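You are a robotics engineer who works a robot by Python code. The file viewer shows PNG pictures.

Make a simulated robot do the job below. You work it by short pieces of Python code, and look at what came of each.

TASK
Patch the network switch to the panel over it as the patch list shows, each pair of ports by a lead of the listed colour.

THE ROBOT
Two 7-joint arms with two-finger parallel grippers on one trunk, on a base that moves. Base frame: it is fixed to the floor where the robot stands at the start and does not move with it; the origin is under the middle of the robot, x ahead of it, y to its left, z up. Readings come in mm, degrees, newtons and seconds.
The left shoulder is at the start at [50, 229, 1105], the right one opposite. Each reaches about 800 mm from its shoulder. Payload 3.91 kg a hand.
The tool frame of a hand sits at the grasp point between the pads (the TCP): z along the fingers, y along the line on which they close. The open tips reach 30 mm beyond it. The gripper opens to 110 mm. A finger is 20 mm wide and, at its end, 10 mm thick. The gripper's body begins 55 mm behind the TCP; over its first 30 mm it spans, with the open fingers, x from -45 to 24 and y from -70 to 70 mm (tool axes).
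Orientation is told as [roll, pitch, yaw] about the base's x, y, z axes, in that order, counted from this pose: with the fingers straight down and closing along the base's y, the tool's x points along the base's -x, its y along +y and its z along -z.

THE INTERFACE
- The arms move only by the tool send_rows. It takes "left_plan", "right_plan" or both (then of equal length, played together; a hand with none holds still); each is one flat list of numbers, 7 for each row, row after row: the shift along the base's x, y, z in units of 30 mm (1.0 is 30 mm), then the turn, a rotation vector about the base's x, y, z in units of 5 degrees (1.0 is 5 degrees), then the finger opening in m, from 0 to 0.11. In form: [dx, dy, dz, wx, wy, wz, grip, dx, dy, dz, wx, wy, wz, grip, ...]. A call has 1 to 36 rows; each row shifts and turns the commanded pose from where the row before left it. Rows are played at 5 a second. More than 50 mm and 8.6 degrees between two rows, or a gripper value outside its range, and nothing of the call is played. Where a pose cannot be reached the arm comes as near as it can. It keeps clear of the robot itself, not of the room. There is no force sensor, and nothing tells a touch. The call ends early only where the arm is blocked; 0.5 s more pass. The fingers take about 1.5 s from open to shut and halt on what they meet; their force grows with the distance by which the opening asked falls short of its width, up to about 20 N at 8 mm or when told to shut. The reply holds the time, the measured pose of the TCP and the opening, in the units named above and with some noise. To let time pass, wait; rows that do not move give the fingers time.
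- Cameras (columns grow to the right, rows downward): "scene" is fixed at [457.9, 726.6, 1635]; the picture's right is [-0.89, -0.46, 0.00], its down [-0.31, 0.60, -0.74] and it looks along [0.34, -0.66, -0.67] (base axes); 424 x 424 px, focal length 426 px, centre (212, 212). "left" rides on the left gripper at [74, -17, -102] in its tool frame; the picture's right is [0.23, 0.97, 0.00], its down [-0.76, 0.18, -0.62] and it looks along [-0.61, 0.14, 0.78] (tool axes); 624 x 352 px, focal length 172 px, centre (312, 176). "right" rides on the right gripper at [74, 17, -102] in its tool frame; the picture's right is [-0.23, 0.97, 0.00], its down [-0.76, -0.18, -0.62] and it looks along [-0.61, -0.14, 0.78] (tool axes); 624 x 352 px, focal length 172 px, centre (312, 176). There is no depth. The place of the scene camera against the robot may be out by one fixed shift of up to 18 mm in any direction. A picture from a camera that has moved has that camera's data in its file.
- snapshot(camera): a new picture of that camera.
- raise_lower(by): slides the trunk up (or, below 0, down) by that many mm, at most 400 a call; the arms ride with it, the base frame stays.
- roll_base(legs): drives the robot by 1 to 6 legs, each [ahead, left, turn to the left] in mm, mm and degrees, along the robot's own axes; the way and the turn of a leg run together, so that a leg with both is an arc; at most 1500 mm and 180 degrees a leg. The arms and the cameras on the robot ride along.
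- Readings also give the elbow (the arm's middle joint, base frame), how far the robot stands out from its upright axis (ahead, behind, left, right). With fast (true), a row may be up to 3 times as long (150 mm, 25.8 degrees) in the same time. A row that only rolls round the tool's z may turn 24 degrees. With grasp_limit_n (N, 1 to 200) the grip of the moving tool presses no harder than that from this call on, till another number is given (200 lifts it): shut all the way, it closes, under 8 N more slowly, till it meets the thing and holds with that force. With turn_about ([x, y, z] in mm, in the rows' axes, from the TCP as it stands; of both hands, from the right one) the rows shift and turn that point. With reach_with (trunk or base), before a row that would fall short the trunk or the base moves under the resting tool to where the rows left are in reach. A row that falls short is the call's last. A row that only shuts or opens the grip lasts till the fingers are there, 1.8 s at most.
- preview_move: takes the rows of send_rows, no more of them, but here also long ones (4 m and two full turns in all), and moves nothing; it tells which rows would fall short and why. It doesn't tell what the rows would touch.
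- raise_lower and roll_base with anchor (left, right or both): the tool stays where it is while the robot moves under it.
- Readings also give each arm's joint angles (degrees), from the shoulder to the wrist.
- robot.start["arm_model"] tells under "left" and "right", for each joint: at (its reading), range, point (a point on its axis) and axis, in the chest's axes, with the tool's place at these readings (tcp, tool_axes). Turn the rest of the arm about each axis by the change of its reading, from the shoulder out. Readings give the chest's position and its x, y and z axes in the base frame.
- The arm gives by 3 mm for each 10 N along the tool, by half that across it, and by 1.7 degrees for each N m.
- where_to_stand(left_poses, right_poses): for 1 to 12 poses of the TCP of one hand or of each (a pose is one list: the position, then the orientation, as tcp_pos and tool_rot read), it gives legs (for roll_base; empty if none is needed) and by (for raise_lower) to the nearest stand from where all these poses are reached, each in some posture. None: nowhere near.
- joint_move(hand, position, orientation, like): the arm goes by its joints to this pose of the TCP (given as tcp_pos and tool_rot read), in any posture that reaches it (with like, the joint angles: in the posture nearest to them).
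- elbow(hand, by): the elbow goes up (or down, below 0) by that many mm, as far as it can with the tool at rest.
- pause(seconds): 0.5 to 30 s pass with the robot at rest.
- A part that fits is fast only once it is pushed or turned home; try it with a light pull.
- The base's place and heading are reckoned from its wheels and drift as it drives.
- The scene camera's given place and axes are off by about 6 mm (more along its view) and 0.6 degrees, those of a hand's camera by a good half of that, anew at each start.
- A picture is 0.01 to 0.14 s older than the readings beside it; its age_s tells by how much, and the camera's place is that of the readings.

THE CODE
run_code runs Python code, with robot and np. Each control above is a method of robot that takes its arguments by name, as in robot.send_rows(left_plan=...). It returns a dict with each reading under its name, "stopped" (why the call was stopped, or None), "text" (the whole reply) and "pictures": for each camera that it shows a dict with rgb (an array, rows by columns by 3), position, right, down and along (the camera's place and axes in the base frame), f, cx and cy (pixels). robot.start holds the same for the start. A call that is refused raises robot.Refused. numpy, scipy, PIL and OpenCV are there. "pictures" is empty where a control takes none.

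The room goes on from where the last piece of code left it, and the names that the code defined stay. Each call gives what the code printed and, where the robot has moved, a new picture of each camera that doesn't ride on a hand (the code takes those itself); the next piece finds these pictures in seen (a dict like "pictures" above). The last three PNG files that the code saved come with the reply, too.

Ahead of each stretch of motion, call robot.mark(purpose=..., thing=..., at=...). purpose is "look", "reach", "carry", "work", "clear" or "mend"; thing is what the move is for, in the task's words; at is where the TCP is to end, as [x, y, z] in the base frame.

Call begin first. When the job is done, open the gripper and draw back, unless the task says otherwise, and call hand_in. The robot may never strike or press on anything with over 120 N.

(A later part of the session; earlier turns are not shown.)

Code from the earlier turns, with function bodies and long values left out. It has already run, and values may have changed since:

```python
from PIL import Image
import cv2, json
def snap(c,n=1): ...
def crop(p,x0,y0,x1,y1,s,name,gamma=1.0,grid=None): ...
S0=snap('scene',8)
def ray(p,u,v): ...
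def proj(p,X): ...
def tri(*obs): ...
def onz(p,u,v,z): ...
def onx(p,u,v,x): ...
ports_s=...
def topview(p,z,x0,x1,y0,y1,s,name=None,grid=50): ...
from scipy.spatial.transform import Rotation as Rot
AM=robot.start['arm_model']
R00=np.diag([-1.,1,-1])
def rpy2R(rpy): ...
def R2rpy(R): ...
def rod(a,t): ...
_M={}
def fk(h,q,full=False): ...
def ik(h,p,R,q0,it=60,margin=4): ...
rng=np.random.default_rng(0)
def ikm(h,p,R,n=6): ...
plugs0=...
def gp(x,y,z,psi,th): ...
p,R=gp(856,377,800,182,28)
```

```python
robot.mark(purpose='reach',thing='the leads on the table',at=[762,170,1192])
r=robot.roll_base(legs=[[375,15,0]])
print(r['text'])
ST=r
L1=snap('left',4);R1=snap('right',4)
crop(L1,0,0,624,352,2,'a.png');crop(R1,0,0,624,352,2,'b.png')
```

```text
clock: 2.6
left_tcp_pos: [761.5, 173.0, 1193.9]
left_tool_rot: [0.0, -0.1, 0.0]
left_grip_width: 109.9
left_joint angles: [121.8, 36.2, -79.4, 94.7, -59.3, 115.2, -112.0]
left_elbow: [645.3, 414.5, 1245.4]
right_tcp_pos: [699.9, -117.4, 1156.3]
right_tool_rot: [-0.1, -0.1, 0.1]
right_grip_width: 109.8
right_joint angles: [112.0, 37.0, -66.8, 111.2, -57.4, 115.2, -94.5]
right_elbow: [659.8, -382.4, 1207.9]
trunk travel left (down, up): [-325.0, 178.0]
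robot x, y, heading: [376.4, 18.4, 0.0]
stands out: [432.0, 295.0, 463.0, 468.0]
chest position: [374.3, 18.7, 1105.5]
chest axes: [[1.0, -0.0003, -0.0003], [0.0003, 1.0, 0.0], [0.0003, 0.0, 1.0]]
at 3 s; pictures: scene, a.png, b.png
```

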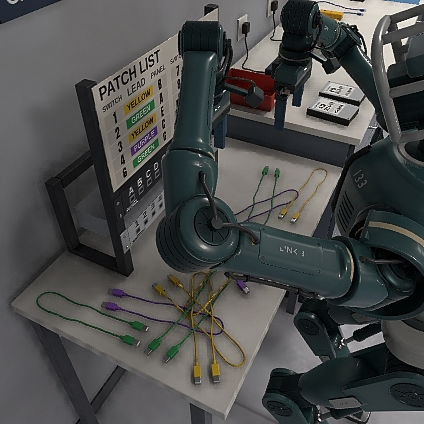

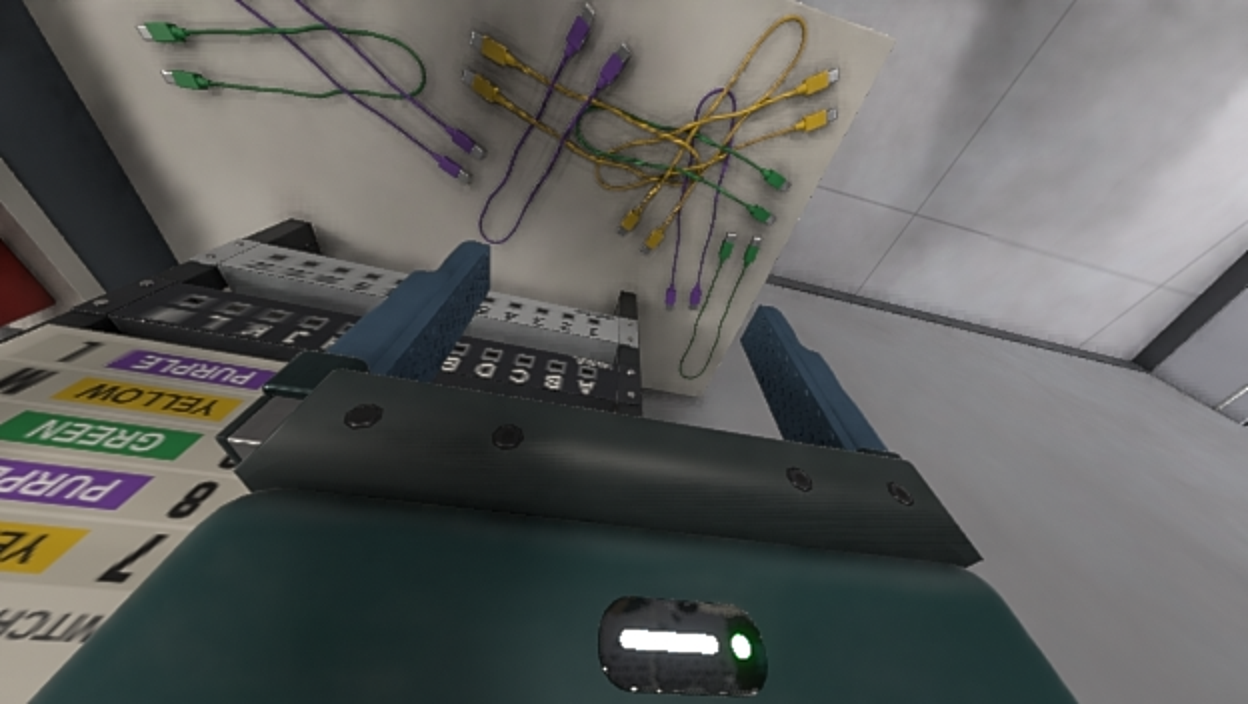

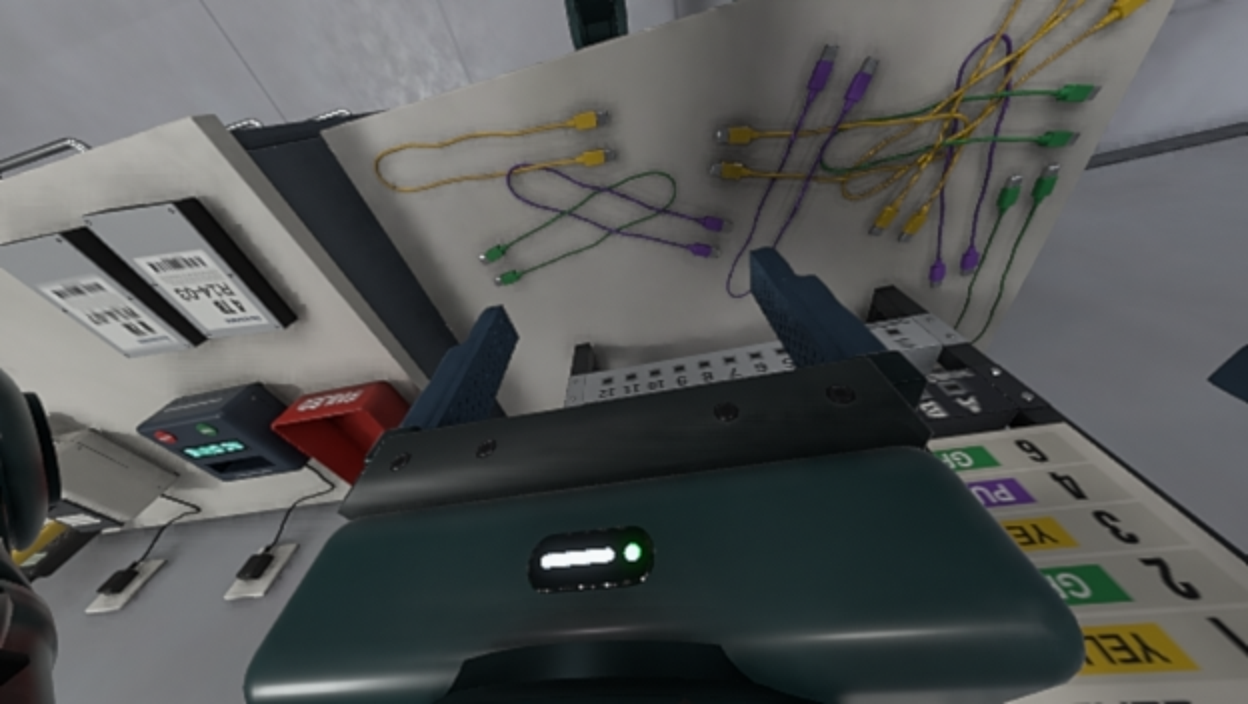

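```python
def snap(c,n=4):
    ps=[robot.snapshot(camera=c)['pictures'][c] for i in range(n)]
    p=dict(ps[-1]);p['rgb']=np.clip(np.mean([q['rgb'] for q in ps],0)+.5,0,255).astype(np.uint8)
    for k in('position','right','down','along'): p[k]=np.mean([q[k] for q in ps],0)
    p['sd']=np.std([q['position'] for q in ps],0);p['sda']=np.std([q['along'] for q in ps],0);p['cam']=c
    return p
L1=snap('left',12);R1=snap('right',12)
print(L1['position'],L1['sd'],L1['sda'],R1['position'],R1['sd'])
topview(L1,800,570,1150,-100,470,2.2,'a.png');
topview(R1,800,570,1000,-500,100,2.2,'b.png');
S1=snap('scene',4);crop(S1,180,180,424,424,4,'c.png',gamma=.8)
```

```text
[ 686.9  157.8 1293.2] [2.27373675e-13 2.84217094e-14 2.27373675e-13] [1.11022302e-16 2.77555756e-17 1.11022302e-16] [ 626.4  -99.5 1258.7] [1.13686838e-13 0.00000000e+00 2.27373675e-13]
at 3 s; pictures: a.png, b.png, c.png
```

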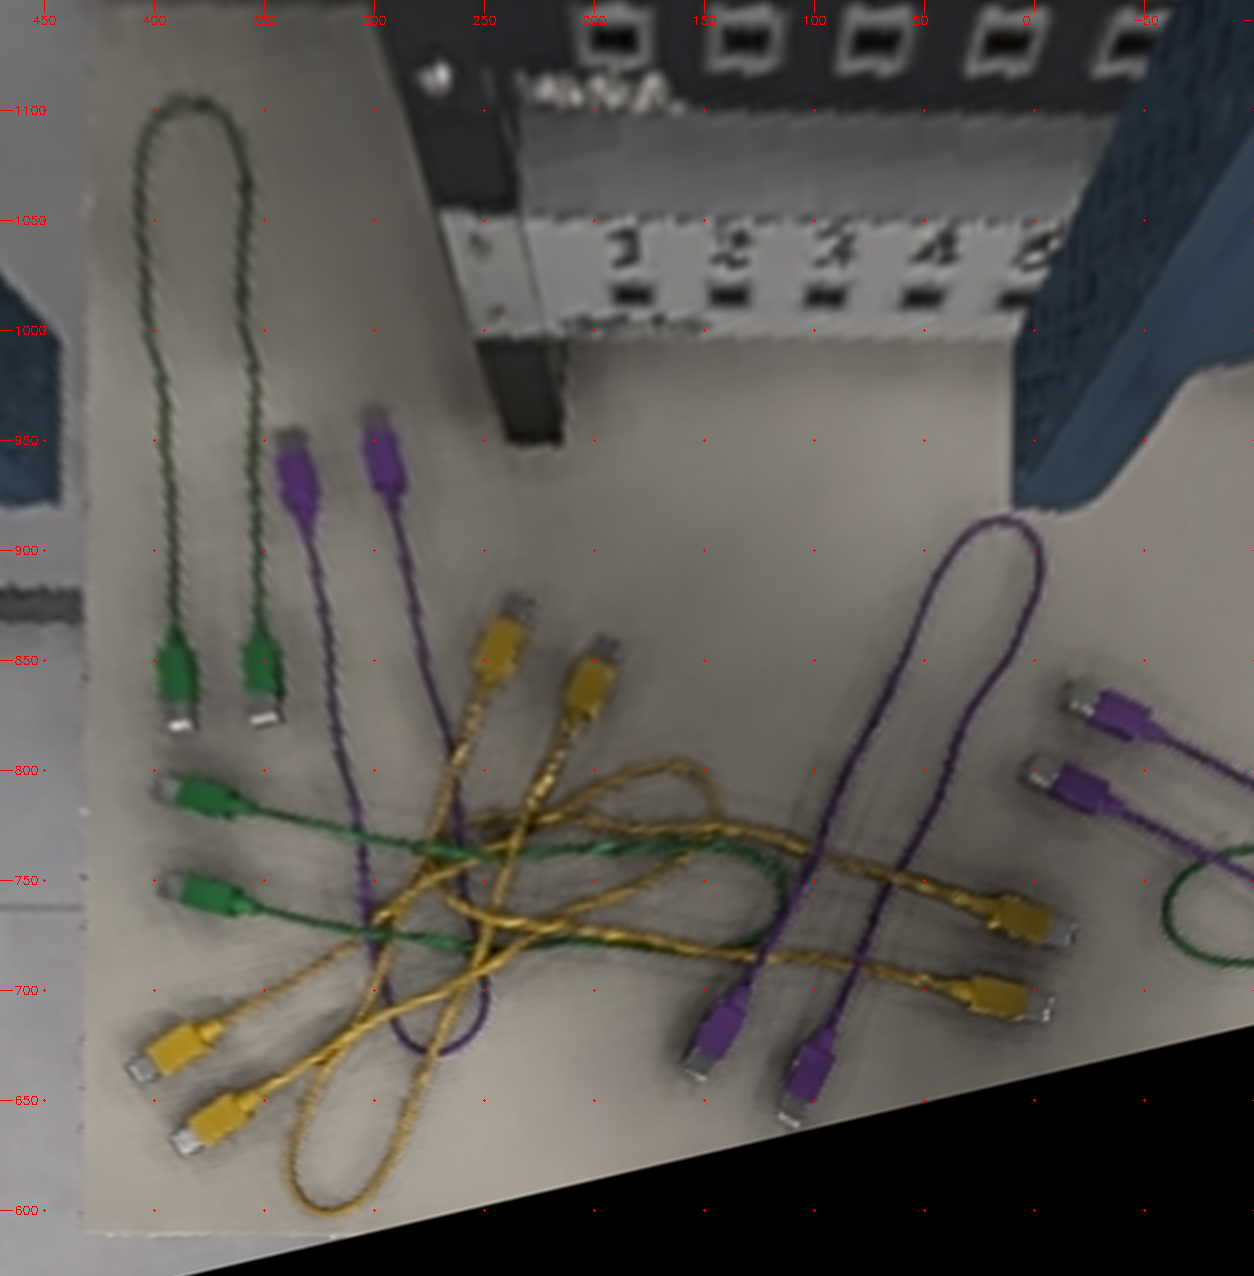

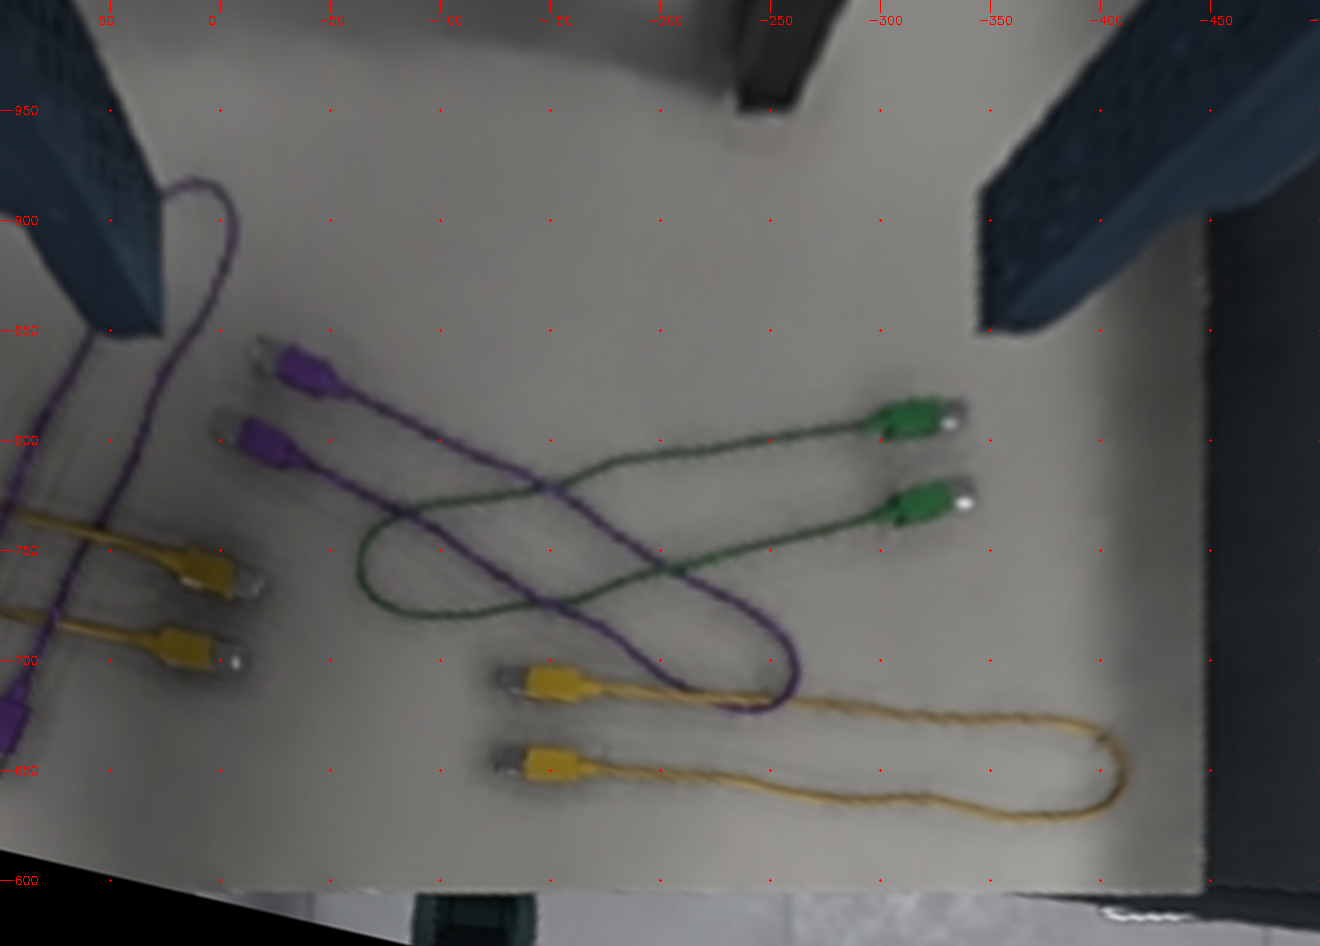

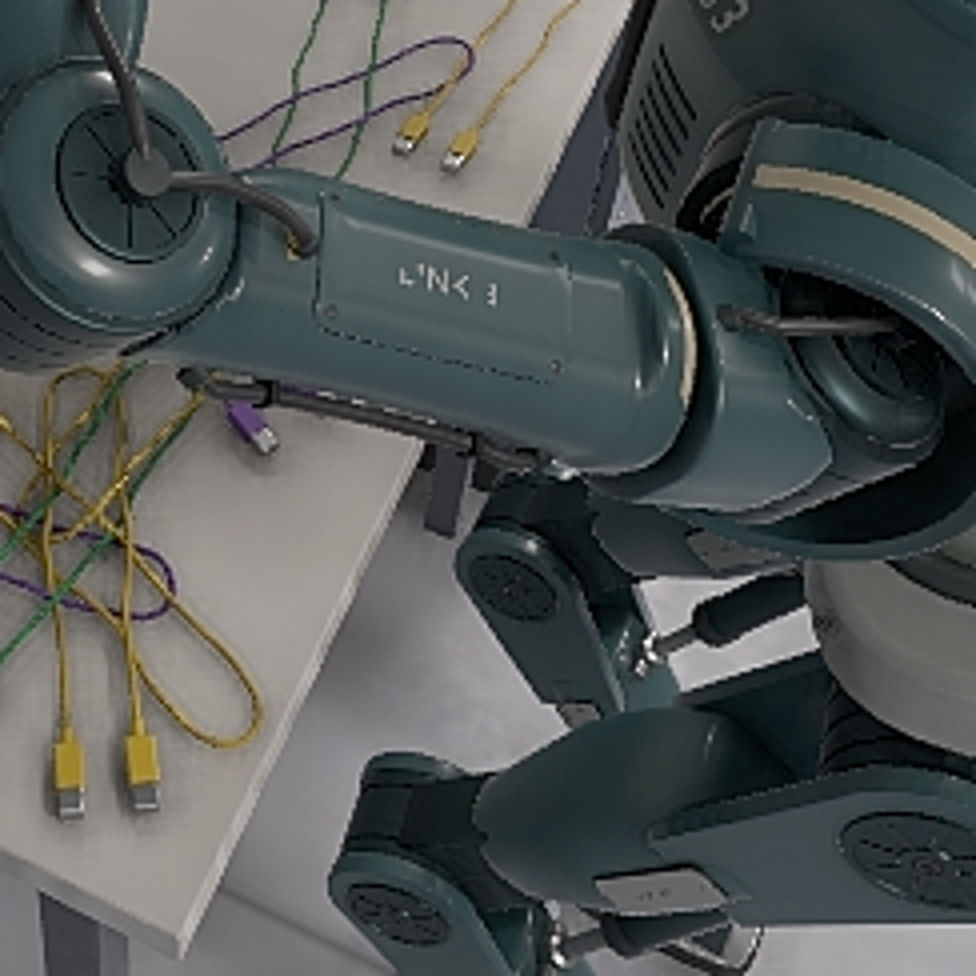

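```python
def cmask(rgb,col):
    a=rgb.astype(float);r,g,b=a[...,0],a[...,1],a[...,2];s=r+g+b+1
    if col=='Y': v=((r+g)/2-b)/s
    if col=='G': v=(g-(r+b)/2)/s*(g>b+8)
    if col=='P': v=((r+b)/2-g)/s
    return v
def blob(p,X,col,rad=16):
    uv=proj(p,X);d=(np.array(X)-p['position'])@p['along'];rp=rad*p['f']/d*1.3
    v=cmask(p['rgb'],col);up=cv2.resize(v,None,fx=4,fy=4,interpolation=cv2.INTER_CUBIC)
    yy,xx=np.mgrid[:up.shape[0],:up.shape[1]];xx=(xx+.5)/4;yy=(yy+.5)/4
    for i in range(4):
        w=((xx-uv[0])**2+(yy-uv[1])**2<rp**2)
        m=(w&(up>0.6*up[w].max())).astype(np.uint8)
        k=int(4*7*p['f']/d)|1
        m=cv2.morphologyEx(m,cv2.MORPH_OPEN,cv2.getStructuringElement(cv2.MORPH_ELLIPSE,(k,k)))>0
        if not m.any(): return None
        uv=np.array([xx[m].mean(),yy[m].mean()])
    return uv
for k,X in {'Y1a':(855,243),'Y1b':(838,202),'G1a':(843,390),'G1b':(846,351),'G2a':(788,377),'G2b':(744,376),'P2a':(680,143),'P2b':(660,102),'Y3a':(732,5),'Y3b':(697,16),'P3a':(826,-40),'P3b':(793,-20),'G3a':(810,-315),'G3b':(772,-320)}.items():
    X=np.r_[X,800.];a=blob(L1,X,k[0]);b=blob(R1,X,k[0])
    if a is not None and b is not None: print(k,tri((L1,*a),(R1,*b)))
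crop(L1,230,135,330,205,10,'a.png',grid=10);crop(L1,70,105,220,185,8,'b.png',grid=10);crop(R1,275,140,480,215,6,'c.png',grid=10)
```

```text
Y1a (array([858.9, 245. , 789.7]), [1.8, 1.8])
Y1b (array([840.2, 204.2, 792.4]), [2.3, 2.3])
G1a (array([853.1, 397.2, 782. ]), [2.5, 2.5])
G1b (array([855.2, 356.5, 783.8]), [2.5, 2.5])
G2a (array([793.5, 381.6, 782.8]), [3.0, 3.0])
G2b (array([747.5, 378.2, 785.4]), [3.4, 3.4])
P2a (array([687.7, 141. , 795.3]), [3.6, 3.6])
P2b (array([668.1, 100.1, 797.5]), [3.8, 3.8])
Y3a (array([736.9,   9. , 803.4]), [3.8, 3.8])
Y3b (array([701.8,  19.2, 801.9]), [4.2, 4.2])
P3a (array([825.3, -39.4, 804.1]), [2.8, 2.8])
P3b (array([792.1, -22.1, 805.4]), [3.4, 3.4])
at 3 s; pictures: a.png, b.png, c.png
```

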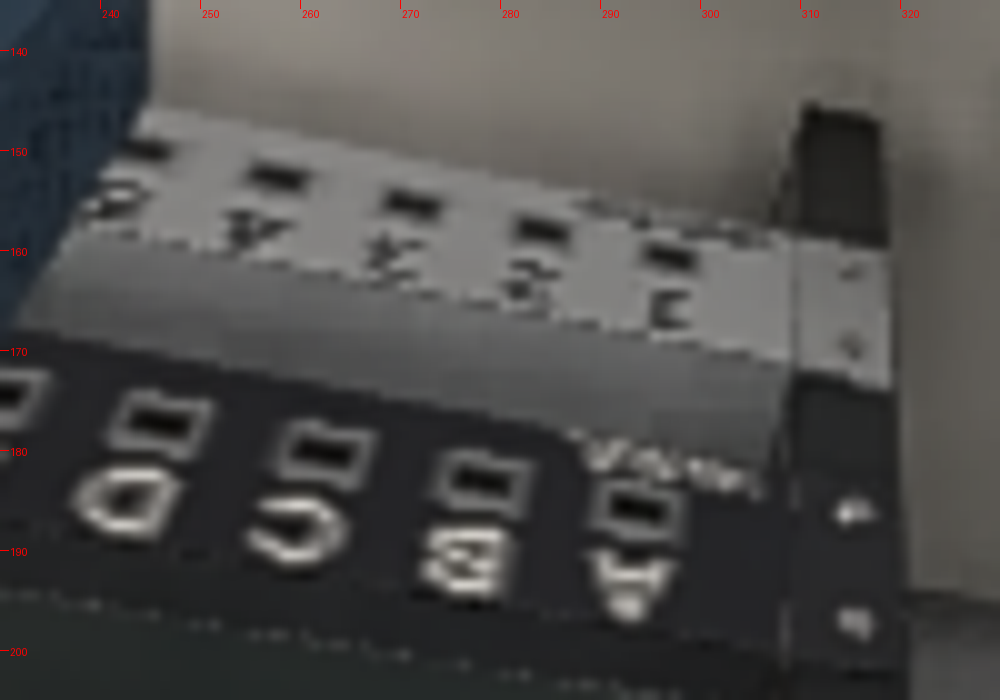

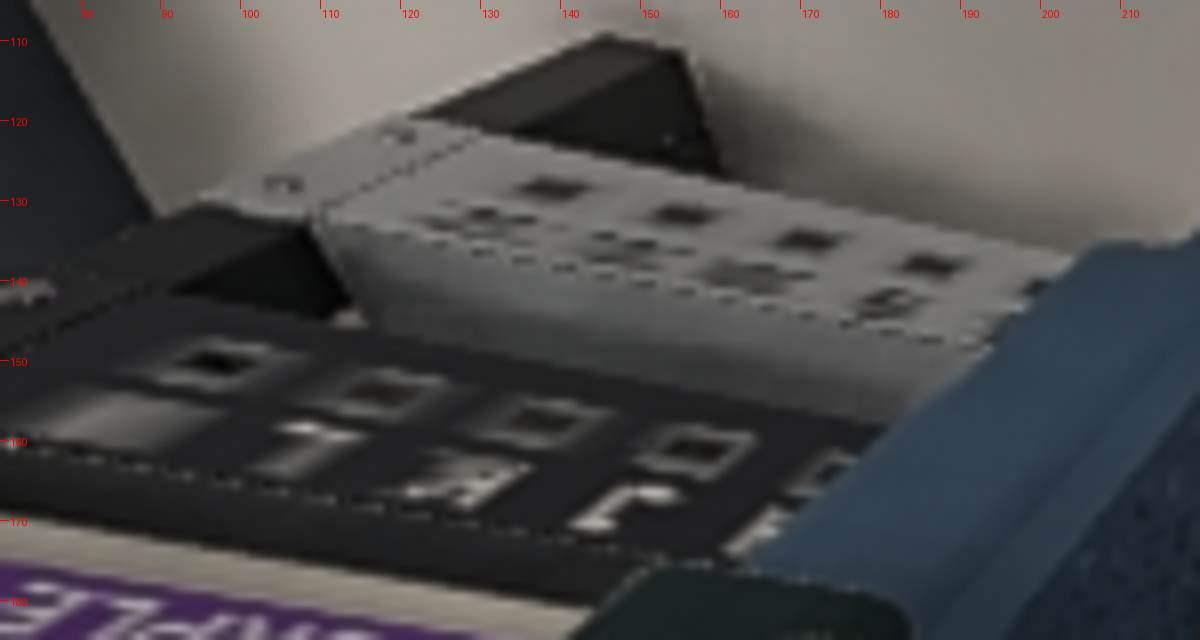

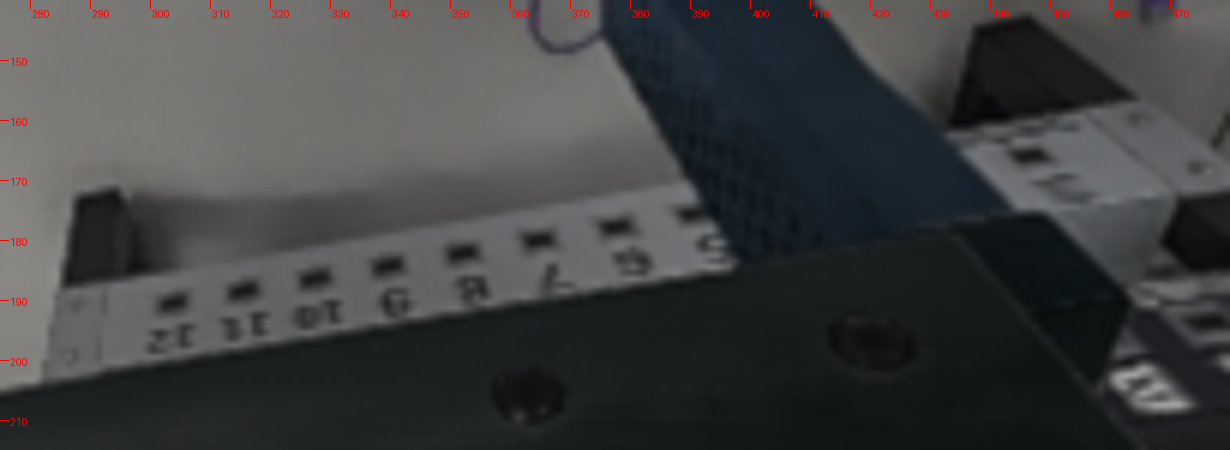

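```python
CMD={'left':[np.array([761.6,173.6,1192.6]),rpy2R([0,-.1,0.05]),0.11],'right':[np.array([699.9,-117.4,1156.4]),rpy2R([-.1,-.1,.1]),0.11]}
LOG=[]
def mkrows(h,wps,start=None):
    p,R,g=start or CMD[h];rows=[]
    for w in wps:
        p1=np.array(w[0],float) if w[0] is not None else p;R1=w[1] if w[1] is not None else R
        g1=w[2] if len(w)>2 and w[2] is not None else g
        v=w[3] if len(w)>3 else 42;wv=w[4] if len(w)>4 else 8
        rv=Rot.from_matrix(R1@R.T).as_rotvec();n=max(1,int(np.ceil(max(np.linalg.norm(p1-p)/v,np.degrees(np.linalg.norm(rv))/wv)-1e-6)))
        for i in range(n): rows.append(list((p1-p)/n/30)+list(np.degrees(rv)/n/5)+[g1])
        p,R,g=p1,R1,g1
    return rows,[p,R,g]
def flat(rows): return [float(x) for r in rows for x in r]
def integ(st,rows):
    p,R,g=st
    for r in rows: p=p+np.array(r[:3])*30;R=Rot.from_rotvec(np.radians(np.array(r[3:6])*5)).as_matrix()@R;g=r[6]
    return [p,R,g]
def report(r,hs):
    for h in hs:
        m=np.array(r[h+'_tcp_pos']);Rm=rpy2R(r[h+'_tool_rot'])
        print(h,'t',r['clock'],'tcp',m,'rot',r[h+'_tool_rot'],'err',(m-CMD[h][0]).round(1),np.degrees(Rot.from_matrix(Rm@CMD[h][1].T).as_rotvec()).round(1),'w',r[h+'_grip_width'],'q',r[h+'_joint angles'],'elb',r[h+'_elbow'],'chest',r['chest position'],'STOP' if r['stopped'] else '',r['stopped'] or '')
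def go(h,wps,quiet=False,**kw):
    global ST
    rows,end=mkrows(h,wps)
    for i in range(0,len(rows),36):
        part=rows[i:i+36]
        r=robot.send_rows(**{h+'_plan':flat(part)},**kw);ST=r
        CMD[h]=integ(CMD[h],part)
        LOG.append((h,[x.copy() if hasattr(x,'copy') else x for x in CMD[h]],{k:v for k,v in r.items() if k!='pictures'}))
        if r['stopped']: print(r['text']);break
    if not quiet or r['stopped']: report(r,[h])
    return r
def prev(h,wps):
    rows,end=mkrows(h,wps);r=robot.preview_move(**{h+'_plan':flat(rows[:36])});print(len(rows),'rows:',r['text']);return r
TH=32
p,R=gp(838,202,797,-20,TH)
pre=p-R[:,2]*90
print(pre)
prev('left',[(pre,R,0.032)]);
```

```text
[782.22834311 222.29922302 891.98138677]
8 rows: every row is in reach
at 3 s; pictures: scene
```

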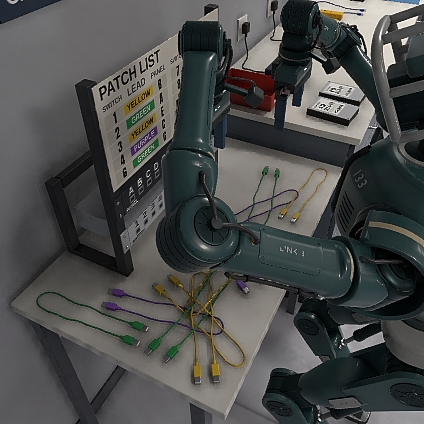

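```python
VIEWS=[]
def look(h,n=4):
    p=snap(h,n);p['cmd']=[CMD[h][0].copy(),CMD[h][1].copy(),CMD[h][2]];p['st']={k:v for k,v in ST.items() if k not in('pictures','text')};VIEWS.append(p);p['id']=len(VIEWS)-1;return p
look('left');look('right')
def slerp(R0,R1,t): return Rot.from_rotvec(Rot.from_matrix(R1@R0.T).as_rotvec()*t).as_matrix()@R0
robot.mark(purpose='reach',thing='yellow lead, plug for switch port 1',at=[float(x) for x in p])
p0,R0_,_=CMD['left']
go('left',[(p0+(pre-p0)*.62,slerp(R0_,R,.8),0.07)])
A=look('left')
go('left',[(pre,R,0.032)])
B=look('left')
def show(p,name,s=2,rot=True,gamma=1.0):
    a=(255*(p['rgb']/255.)**gamma).astype(np.uint8)
    im=Image.fromarray(a);im=im.resize((int(im.width*s),int(im.height*s)),Image.BICUBIC)
    if rot: im=im.rotate(180)
    im.save(name)
show(A,'a.png');show(B,'b.png')
```

```text
left t 4.1 tcp [ 773.7  201.8 1006.6] rot [-1.0, -25.4, -15.7] err [-0.7 -2.   0.4] [ 0.1  0.2 -0.1] w 70.0 q [106.8, 60.5, -92.1, 132.8, -96.3, 78.8, -122.0] elb [589.9, 508.8, 1154.9] chest [374.5, 19.2, 1106.6]  
left t 5.2 tcp [782.8 222.1 892.2] rot [0.0, -31.7, -20.1] err [ 0.6 -0.2  0.2] [ 0.1  0.3 -0.1] w 32.3 q [89.1, 67.2, -101.7, 135.3, -125.9, 62.1, -122.6] elb [563.3, 527.5, 1101.5] chest [374.4, 19.1, 1106.6]
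at 5 s; pictures: scene, a.png, b.png
```

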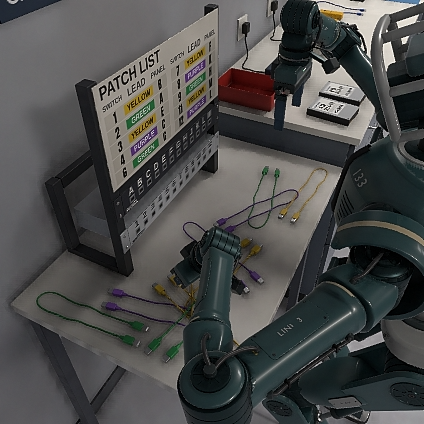

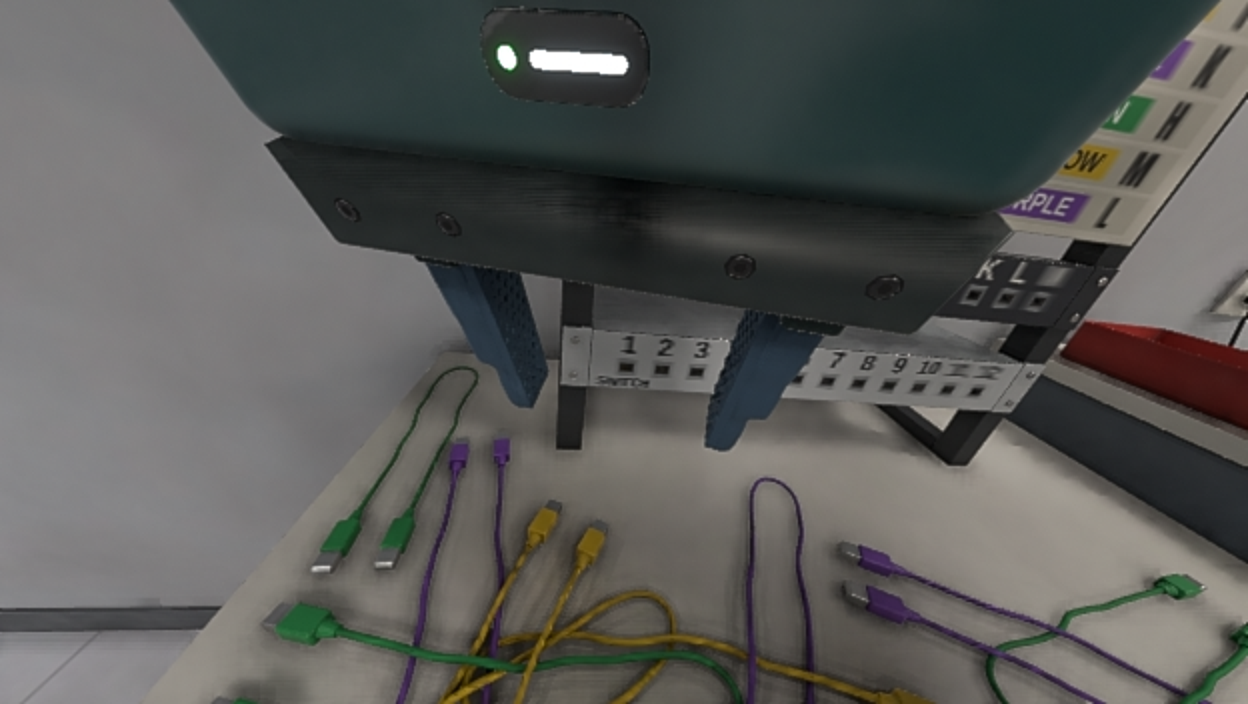

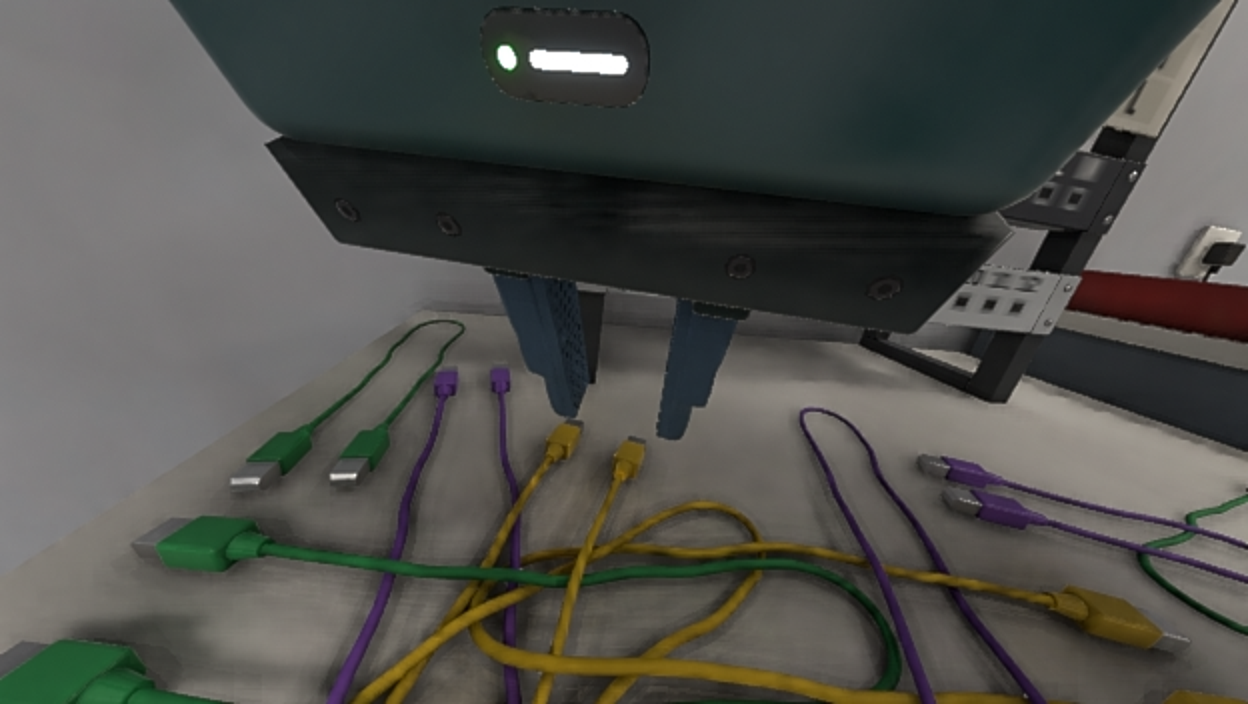

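```python
def zoom(p,x0,y0,x1,y1,s,name=None,gamma=.8,grid=10,pts=None,lines=None):
    """crop shown upright (turned 180 deg), labels are original pixel coordinates"""
    from PIL import ImageDraw
    a=(255*(p['rgb']/255.)**gamma).astype(np.uint8)
    im=Image.fromarray(a).crop((x0,y0,x1,y1)).resize((int((x1-x0)*s),int((y1-y0)*s)),Image.BICUBIC).rotate(180)
    d=ImageDraw.Draw(im)
    f=lambda u,v:((x1-u)*s,(y1-v)*s)
    if grid:
        for x in range((x0//grid+1)*grid,x1,grid):
            d.line([((x1-x)*s,0),((x1-x)*s,8)],fill=(255,0,0)); d.text(((x1-x)*s+2,8),str(x),fill=(255,0,0))
        for y in range((y0//grid+1)*grid,y1,grid):
            d.line([(0,(y1-y)*s),(8,(y1-y)*s)],fill=(255,0,0)); d.text((10,(y1-y)*s-4),str(y),fill=(255,0,0))
    for q in (pts if pts is not None else []):
        x,y=f(*q);d.line([(x-3,y),(x+3,y)],fill=(255,0,0));d.line([(x,y-3),(x,y+3)],fill=(255,0,0))
    for l in (lines if lines is not None else []):
        d.line([f(*q) for q in l[0]],fill=l[1])
    if name: im.save(name)
    return im
zoom(B,420,55,570,150,9,'a.png');zoom(B,270,100,390,180,11,'b.png');zoom(B,15,15,175,135,8,'c.png');
```

```text
at 5 s; pictures: a.png, b.png, c.png
```

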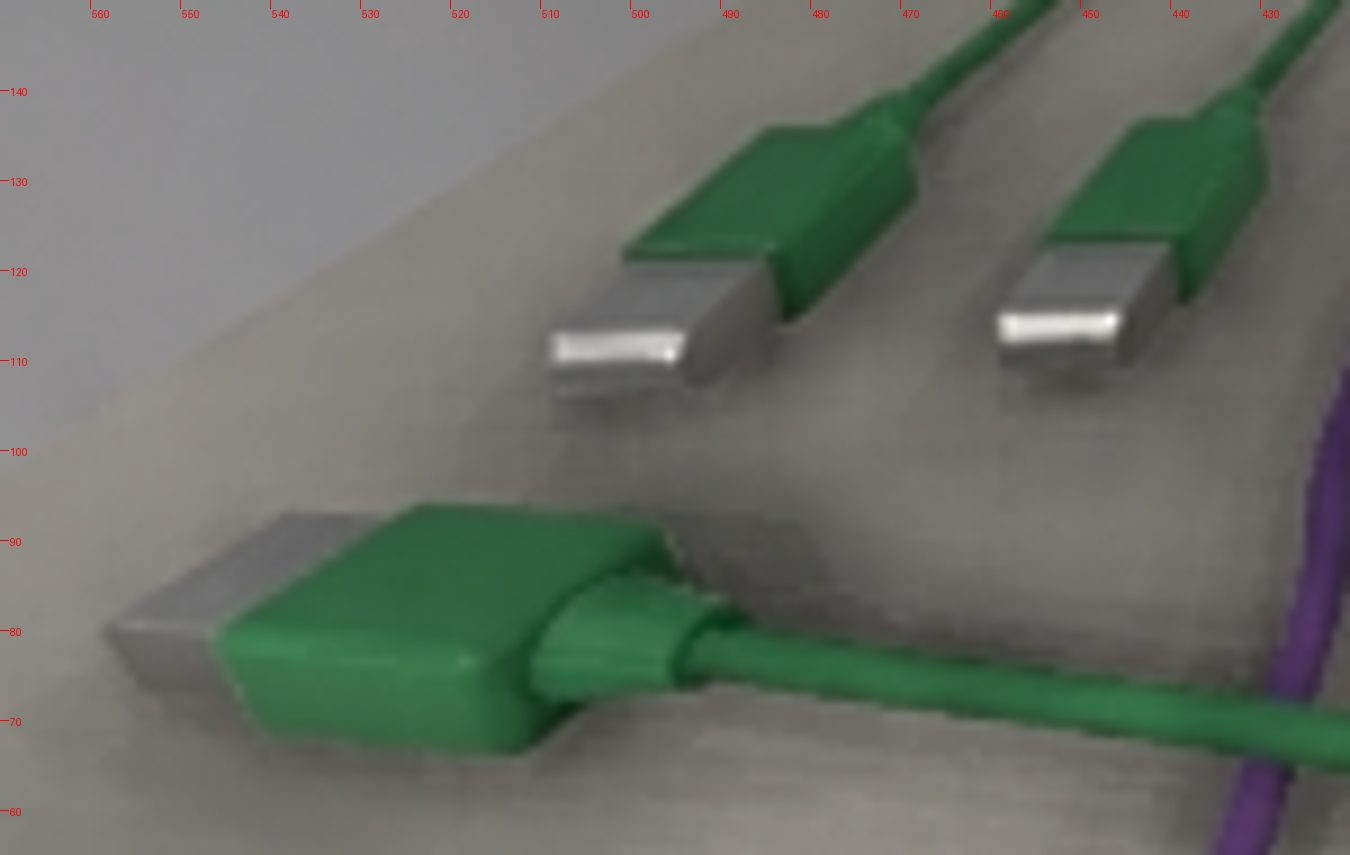

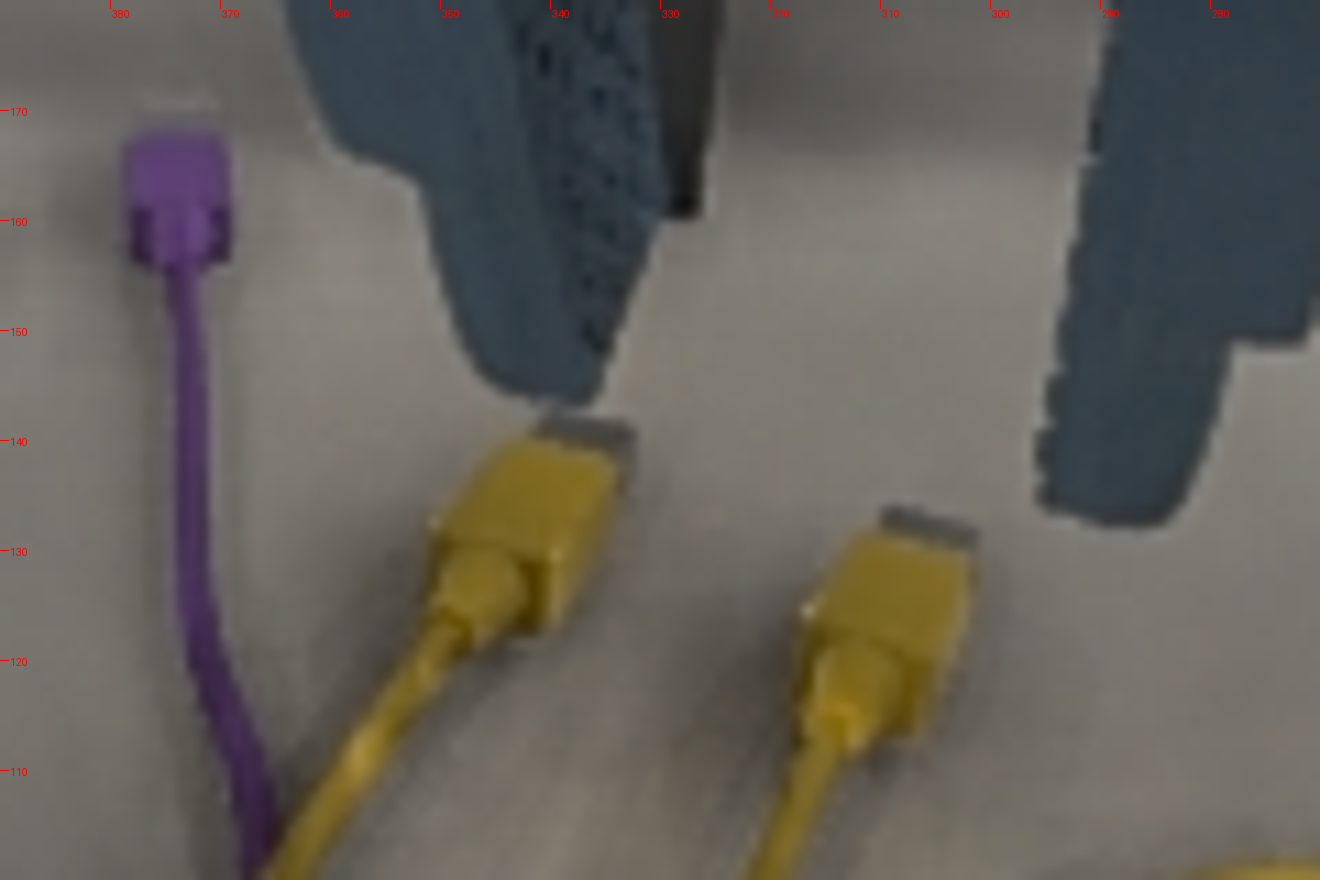

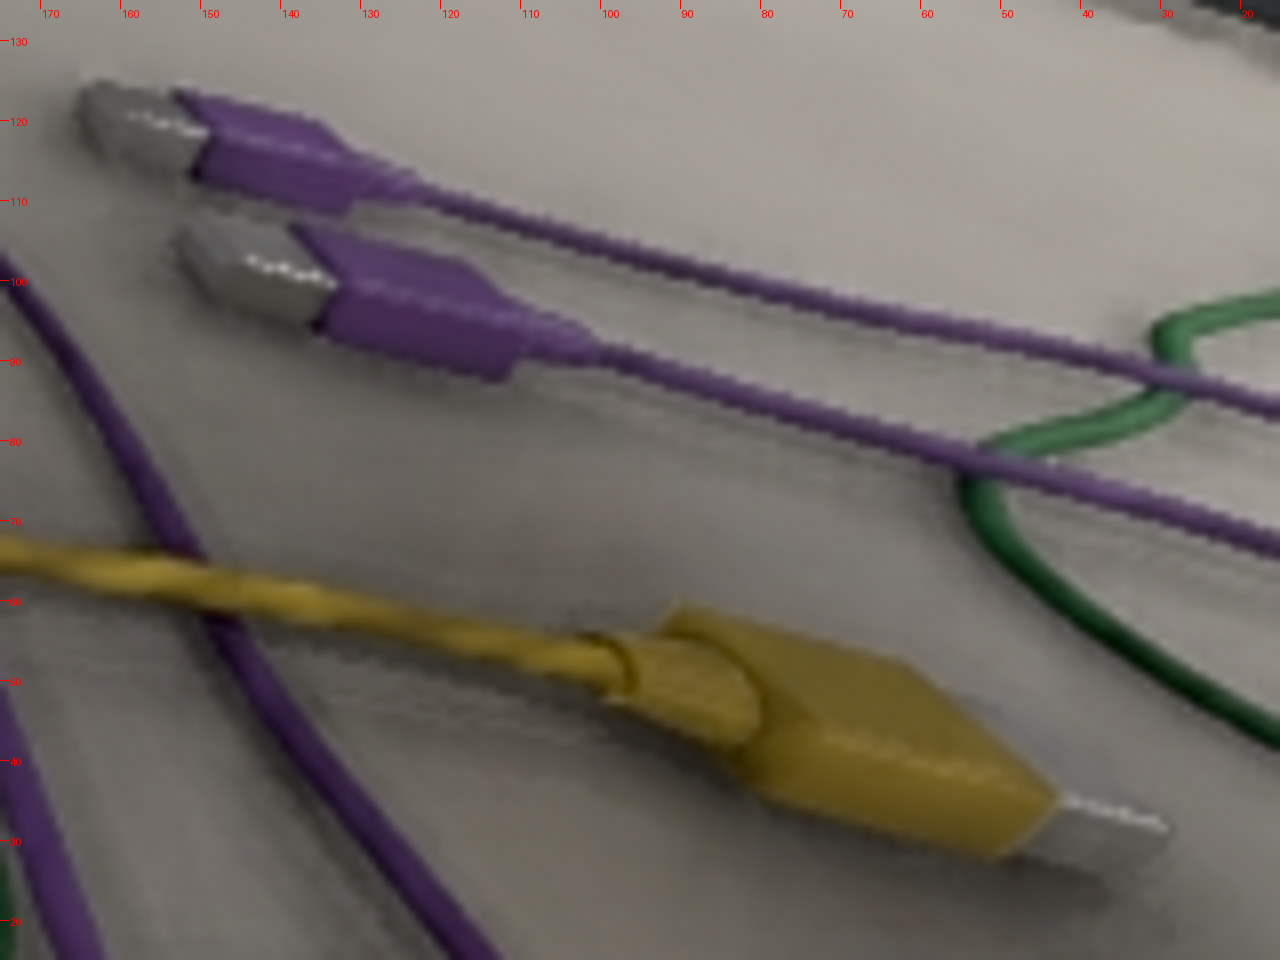

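```python
zoom(A,255,140,355,200,13,'a.png');zoom(A,60,110,240,235,7,'b.png');zoom(B,40,140,160,290,8,'c.png');
```

```text
at 5 s; pictures: a.png, b.png, c.png
```

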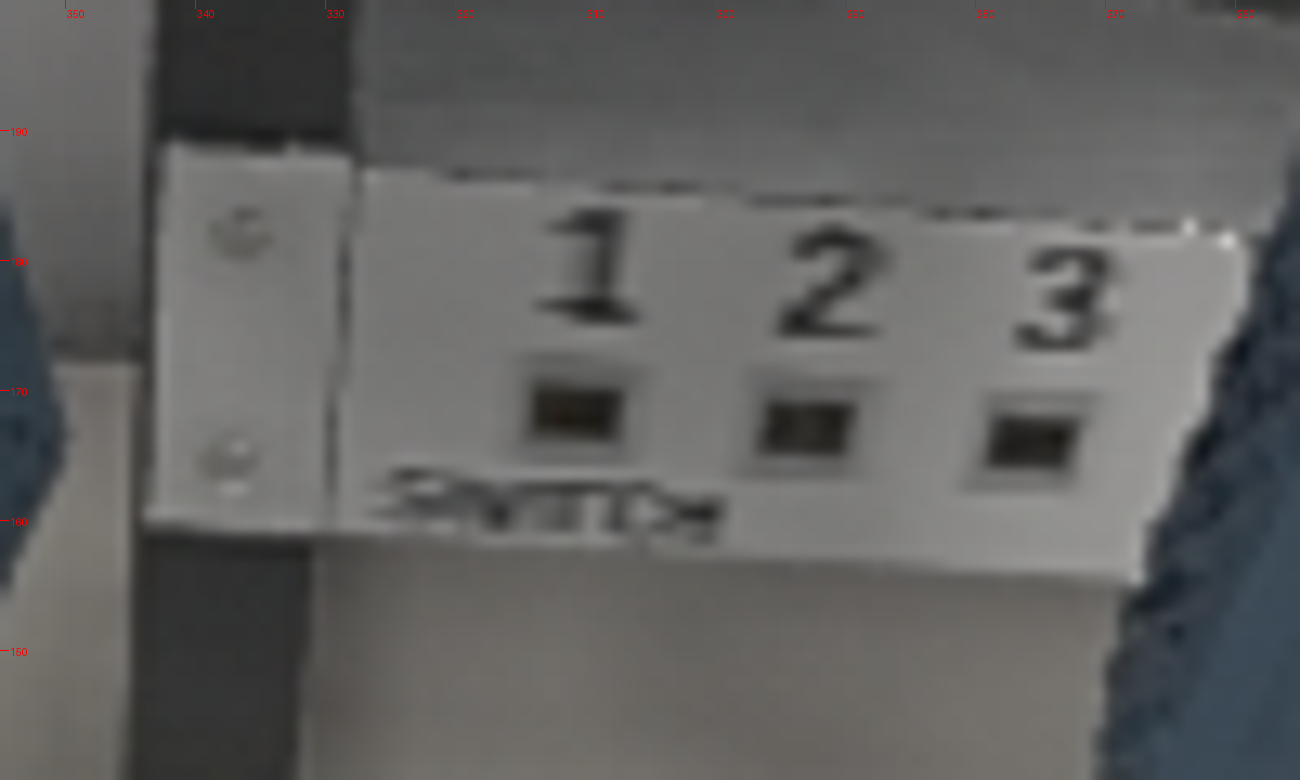

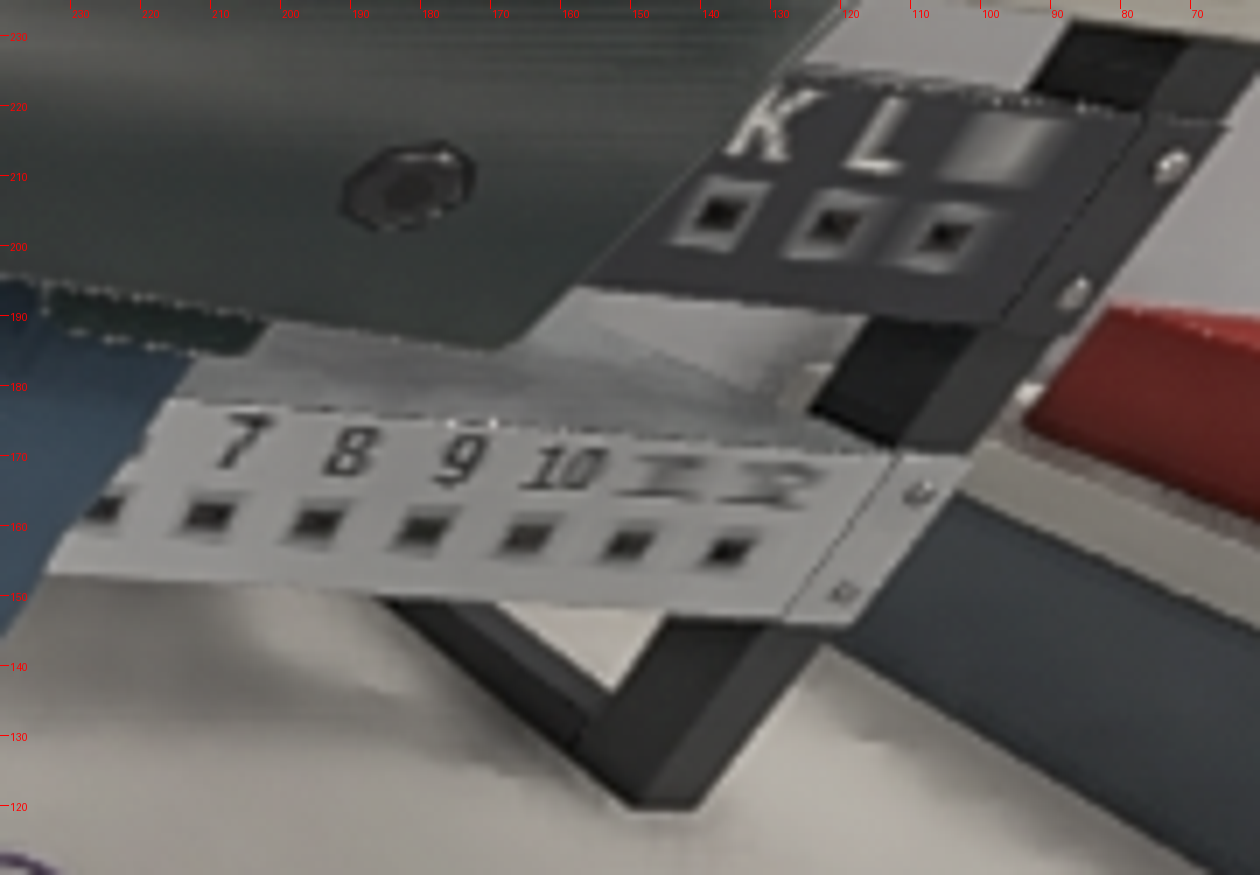

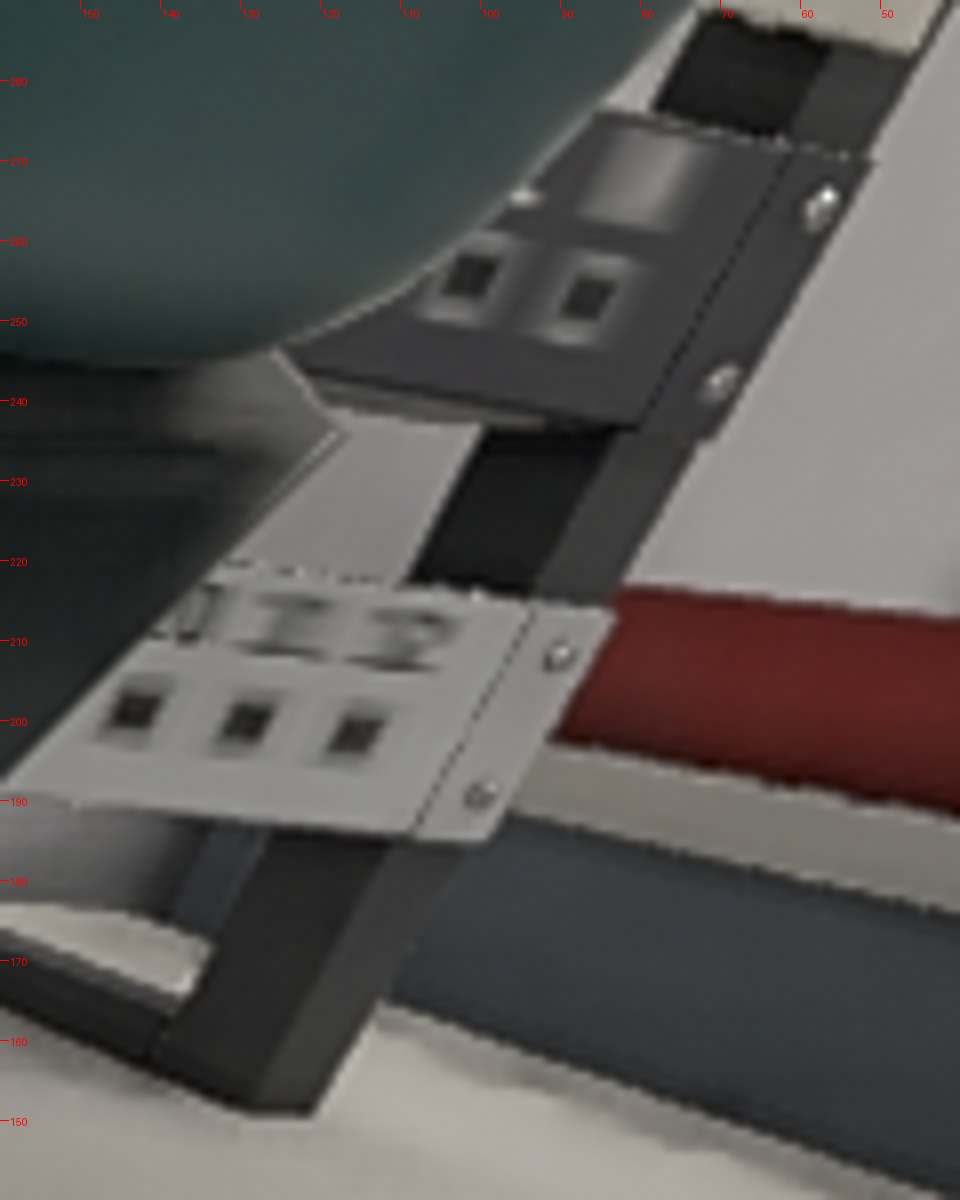

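```python
def tile(ims,name,cols=2):
    w=max(i.width for i in ims);h=max(i.height for i in ims);rows=(len(ims)+cols-1)//cols
    T=Image.new('RGB',(w*cols,h*rows))
    for k,i in enumerate(ims):T.paste(i,((k%cols)*w,(k//cols)*h))
    T.save(name)
def nomcam(h):
    s=1 if h=='left' else -1
    r=np.array([.228*s,.9737,0]);a=np.array([-.6067,.142*s,.7822]);a/=np.linalg.norm(a);r-=a*(a@r);r/=np.linalg.norm(r);d=np.cross(a,r)
    return np.array([74,-17.*s,-102]),np.stack([r,d,a],1)
HE={'left':np.zeros(6),'right':np.zeros(6)}
def toolcam(h,he=None):
    he=HE[h] if he is None else he;t,C=nomcam(h);C=Rot.from_rotvec(np.radians(he[3:])).as_matrix()@C
    return {'position':t+he[:3],'right':C[:,0],'down':C[:,1],'along':C[:,2],'f':172.1,'cx':312.,'cy':176.}
ims=[]
for p,w in((VIEWS[0],110),(A,70),(B,32)):
    for s in(1,-1):
        u,v=proj(toolcam('left'),[10,s*w/2,30]);u0,v0=int(u),int(v)
        pts=proj(toolcam('left'),[[10,s*w/2,30],[-10,s*w/2,30],[10,s*(w/2+10),30],[10,s*w/2,0],[-10,s*w/2,0]])
        ims.append(zoom(p,u0-22,v0-8,u0+22,v0+26,12,gamma=.6,grid=5,pts=pts))
tile(ims,'a.png')
```

```text
at 5 s; pictures: a.png
```

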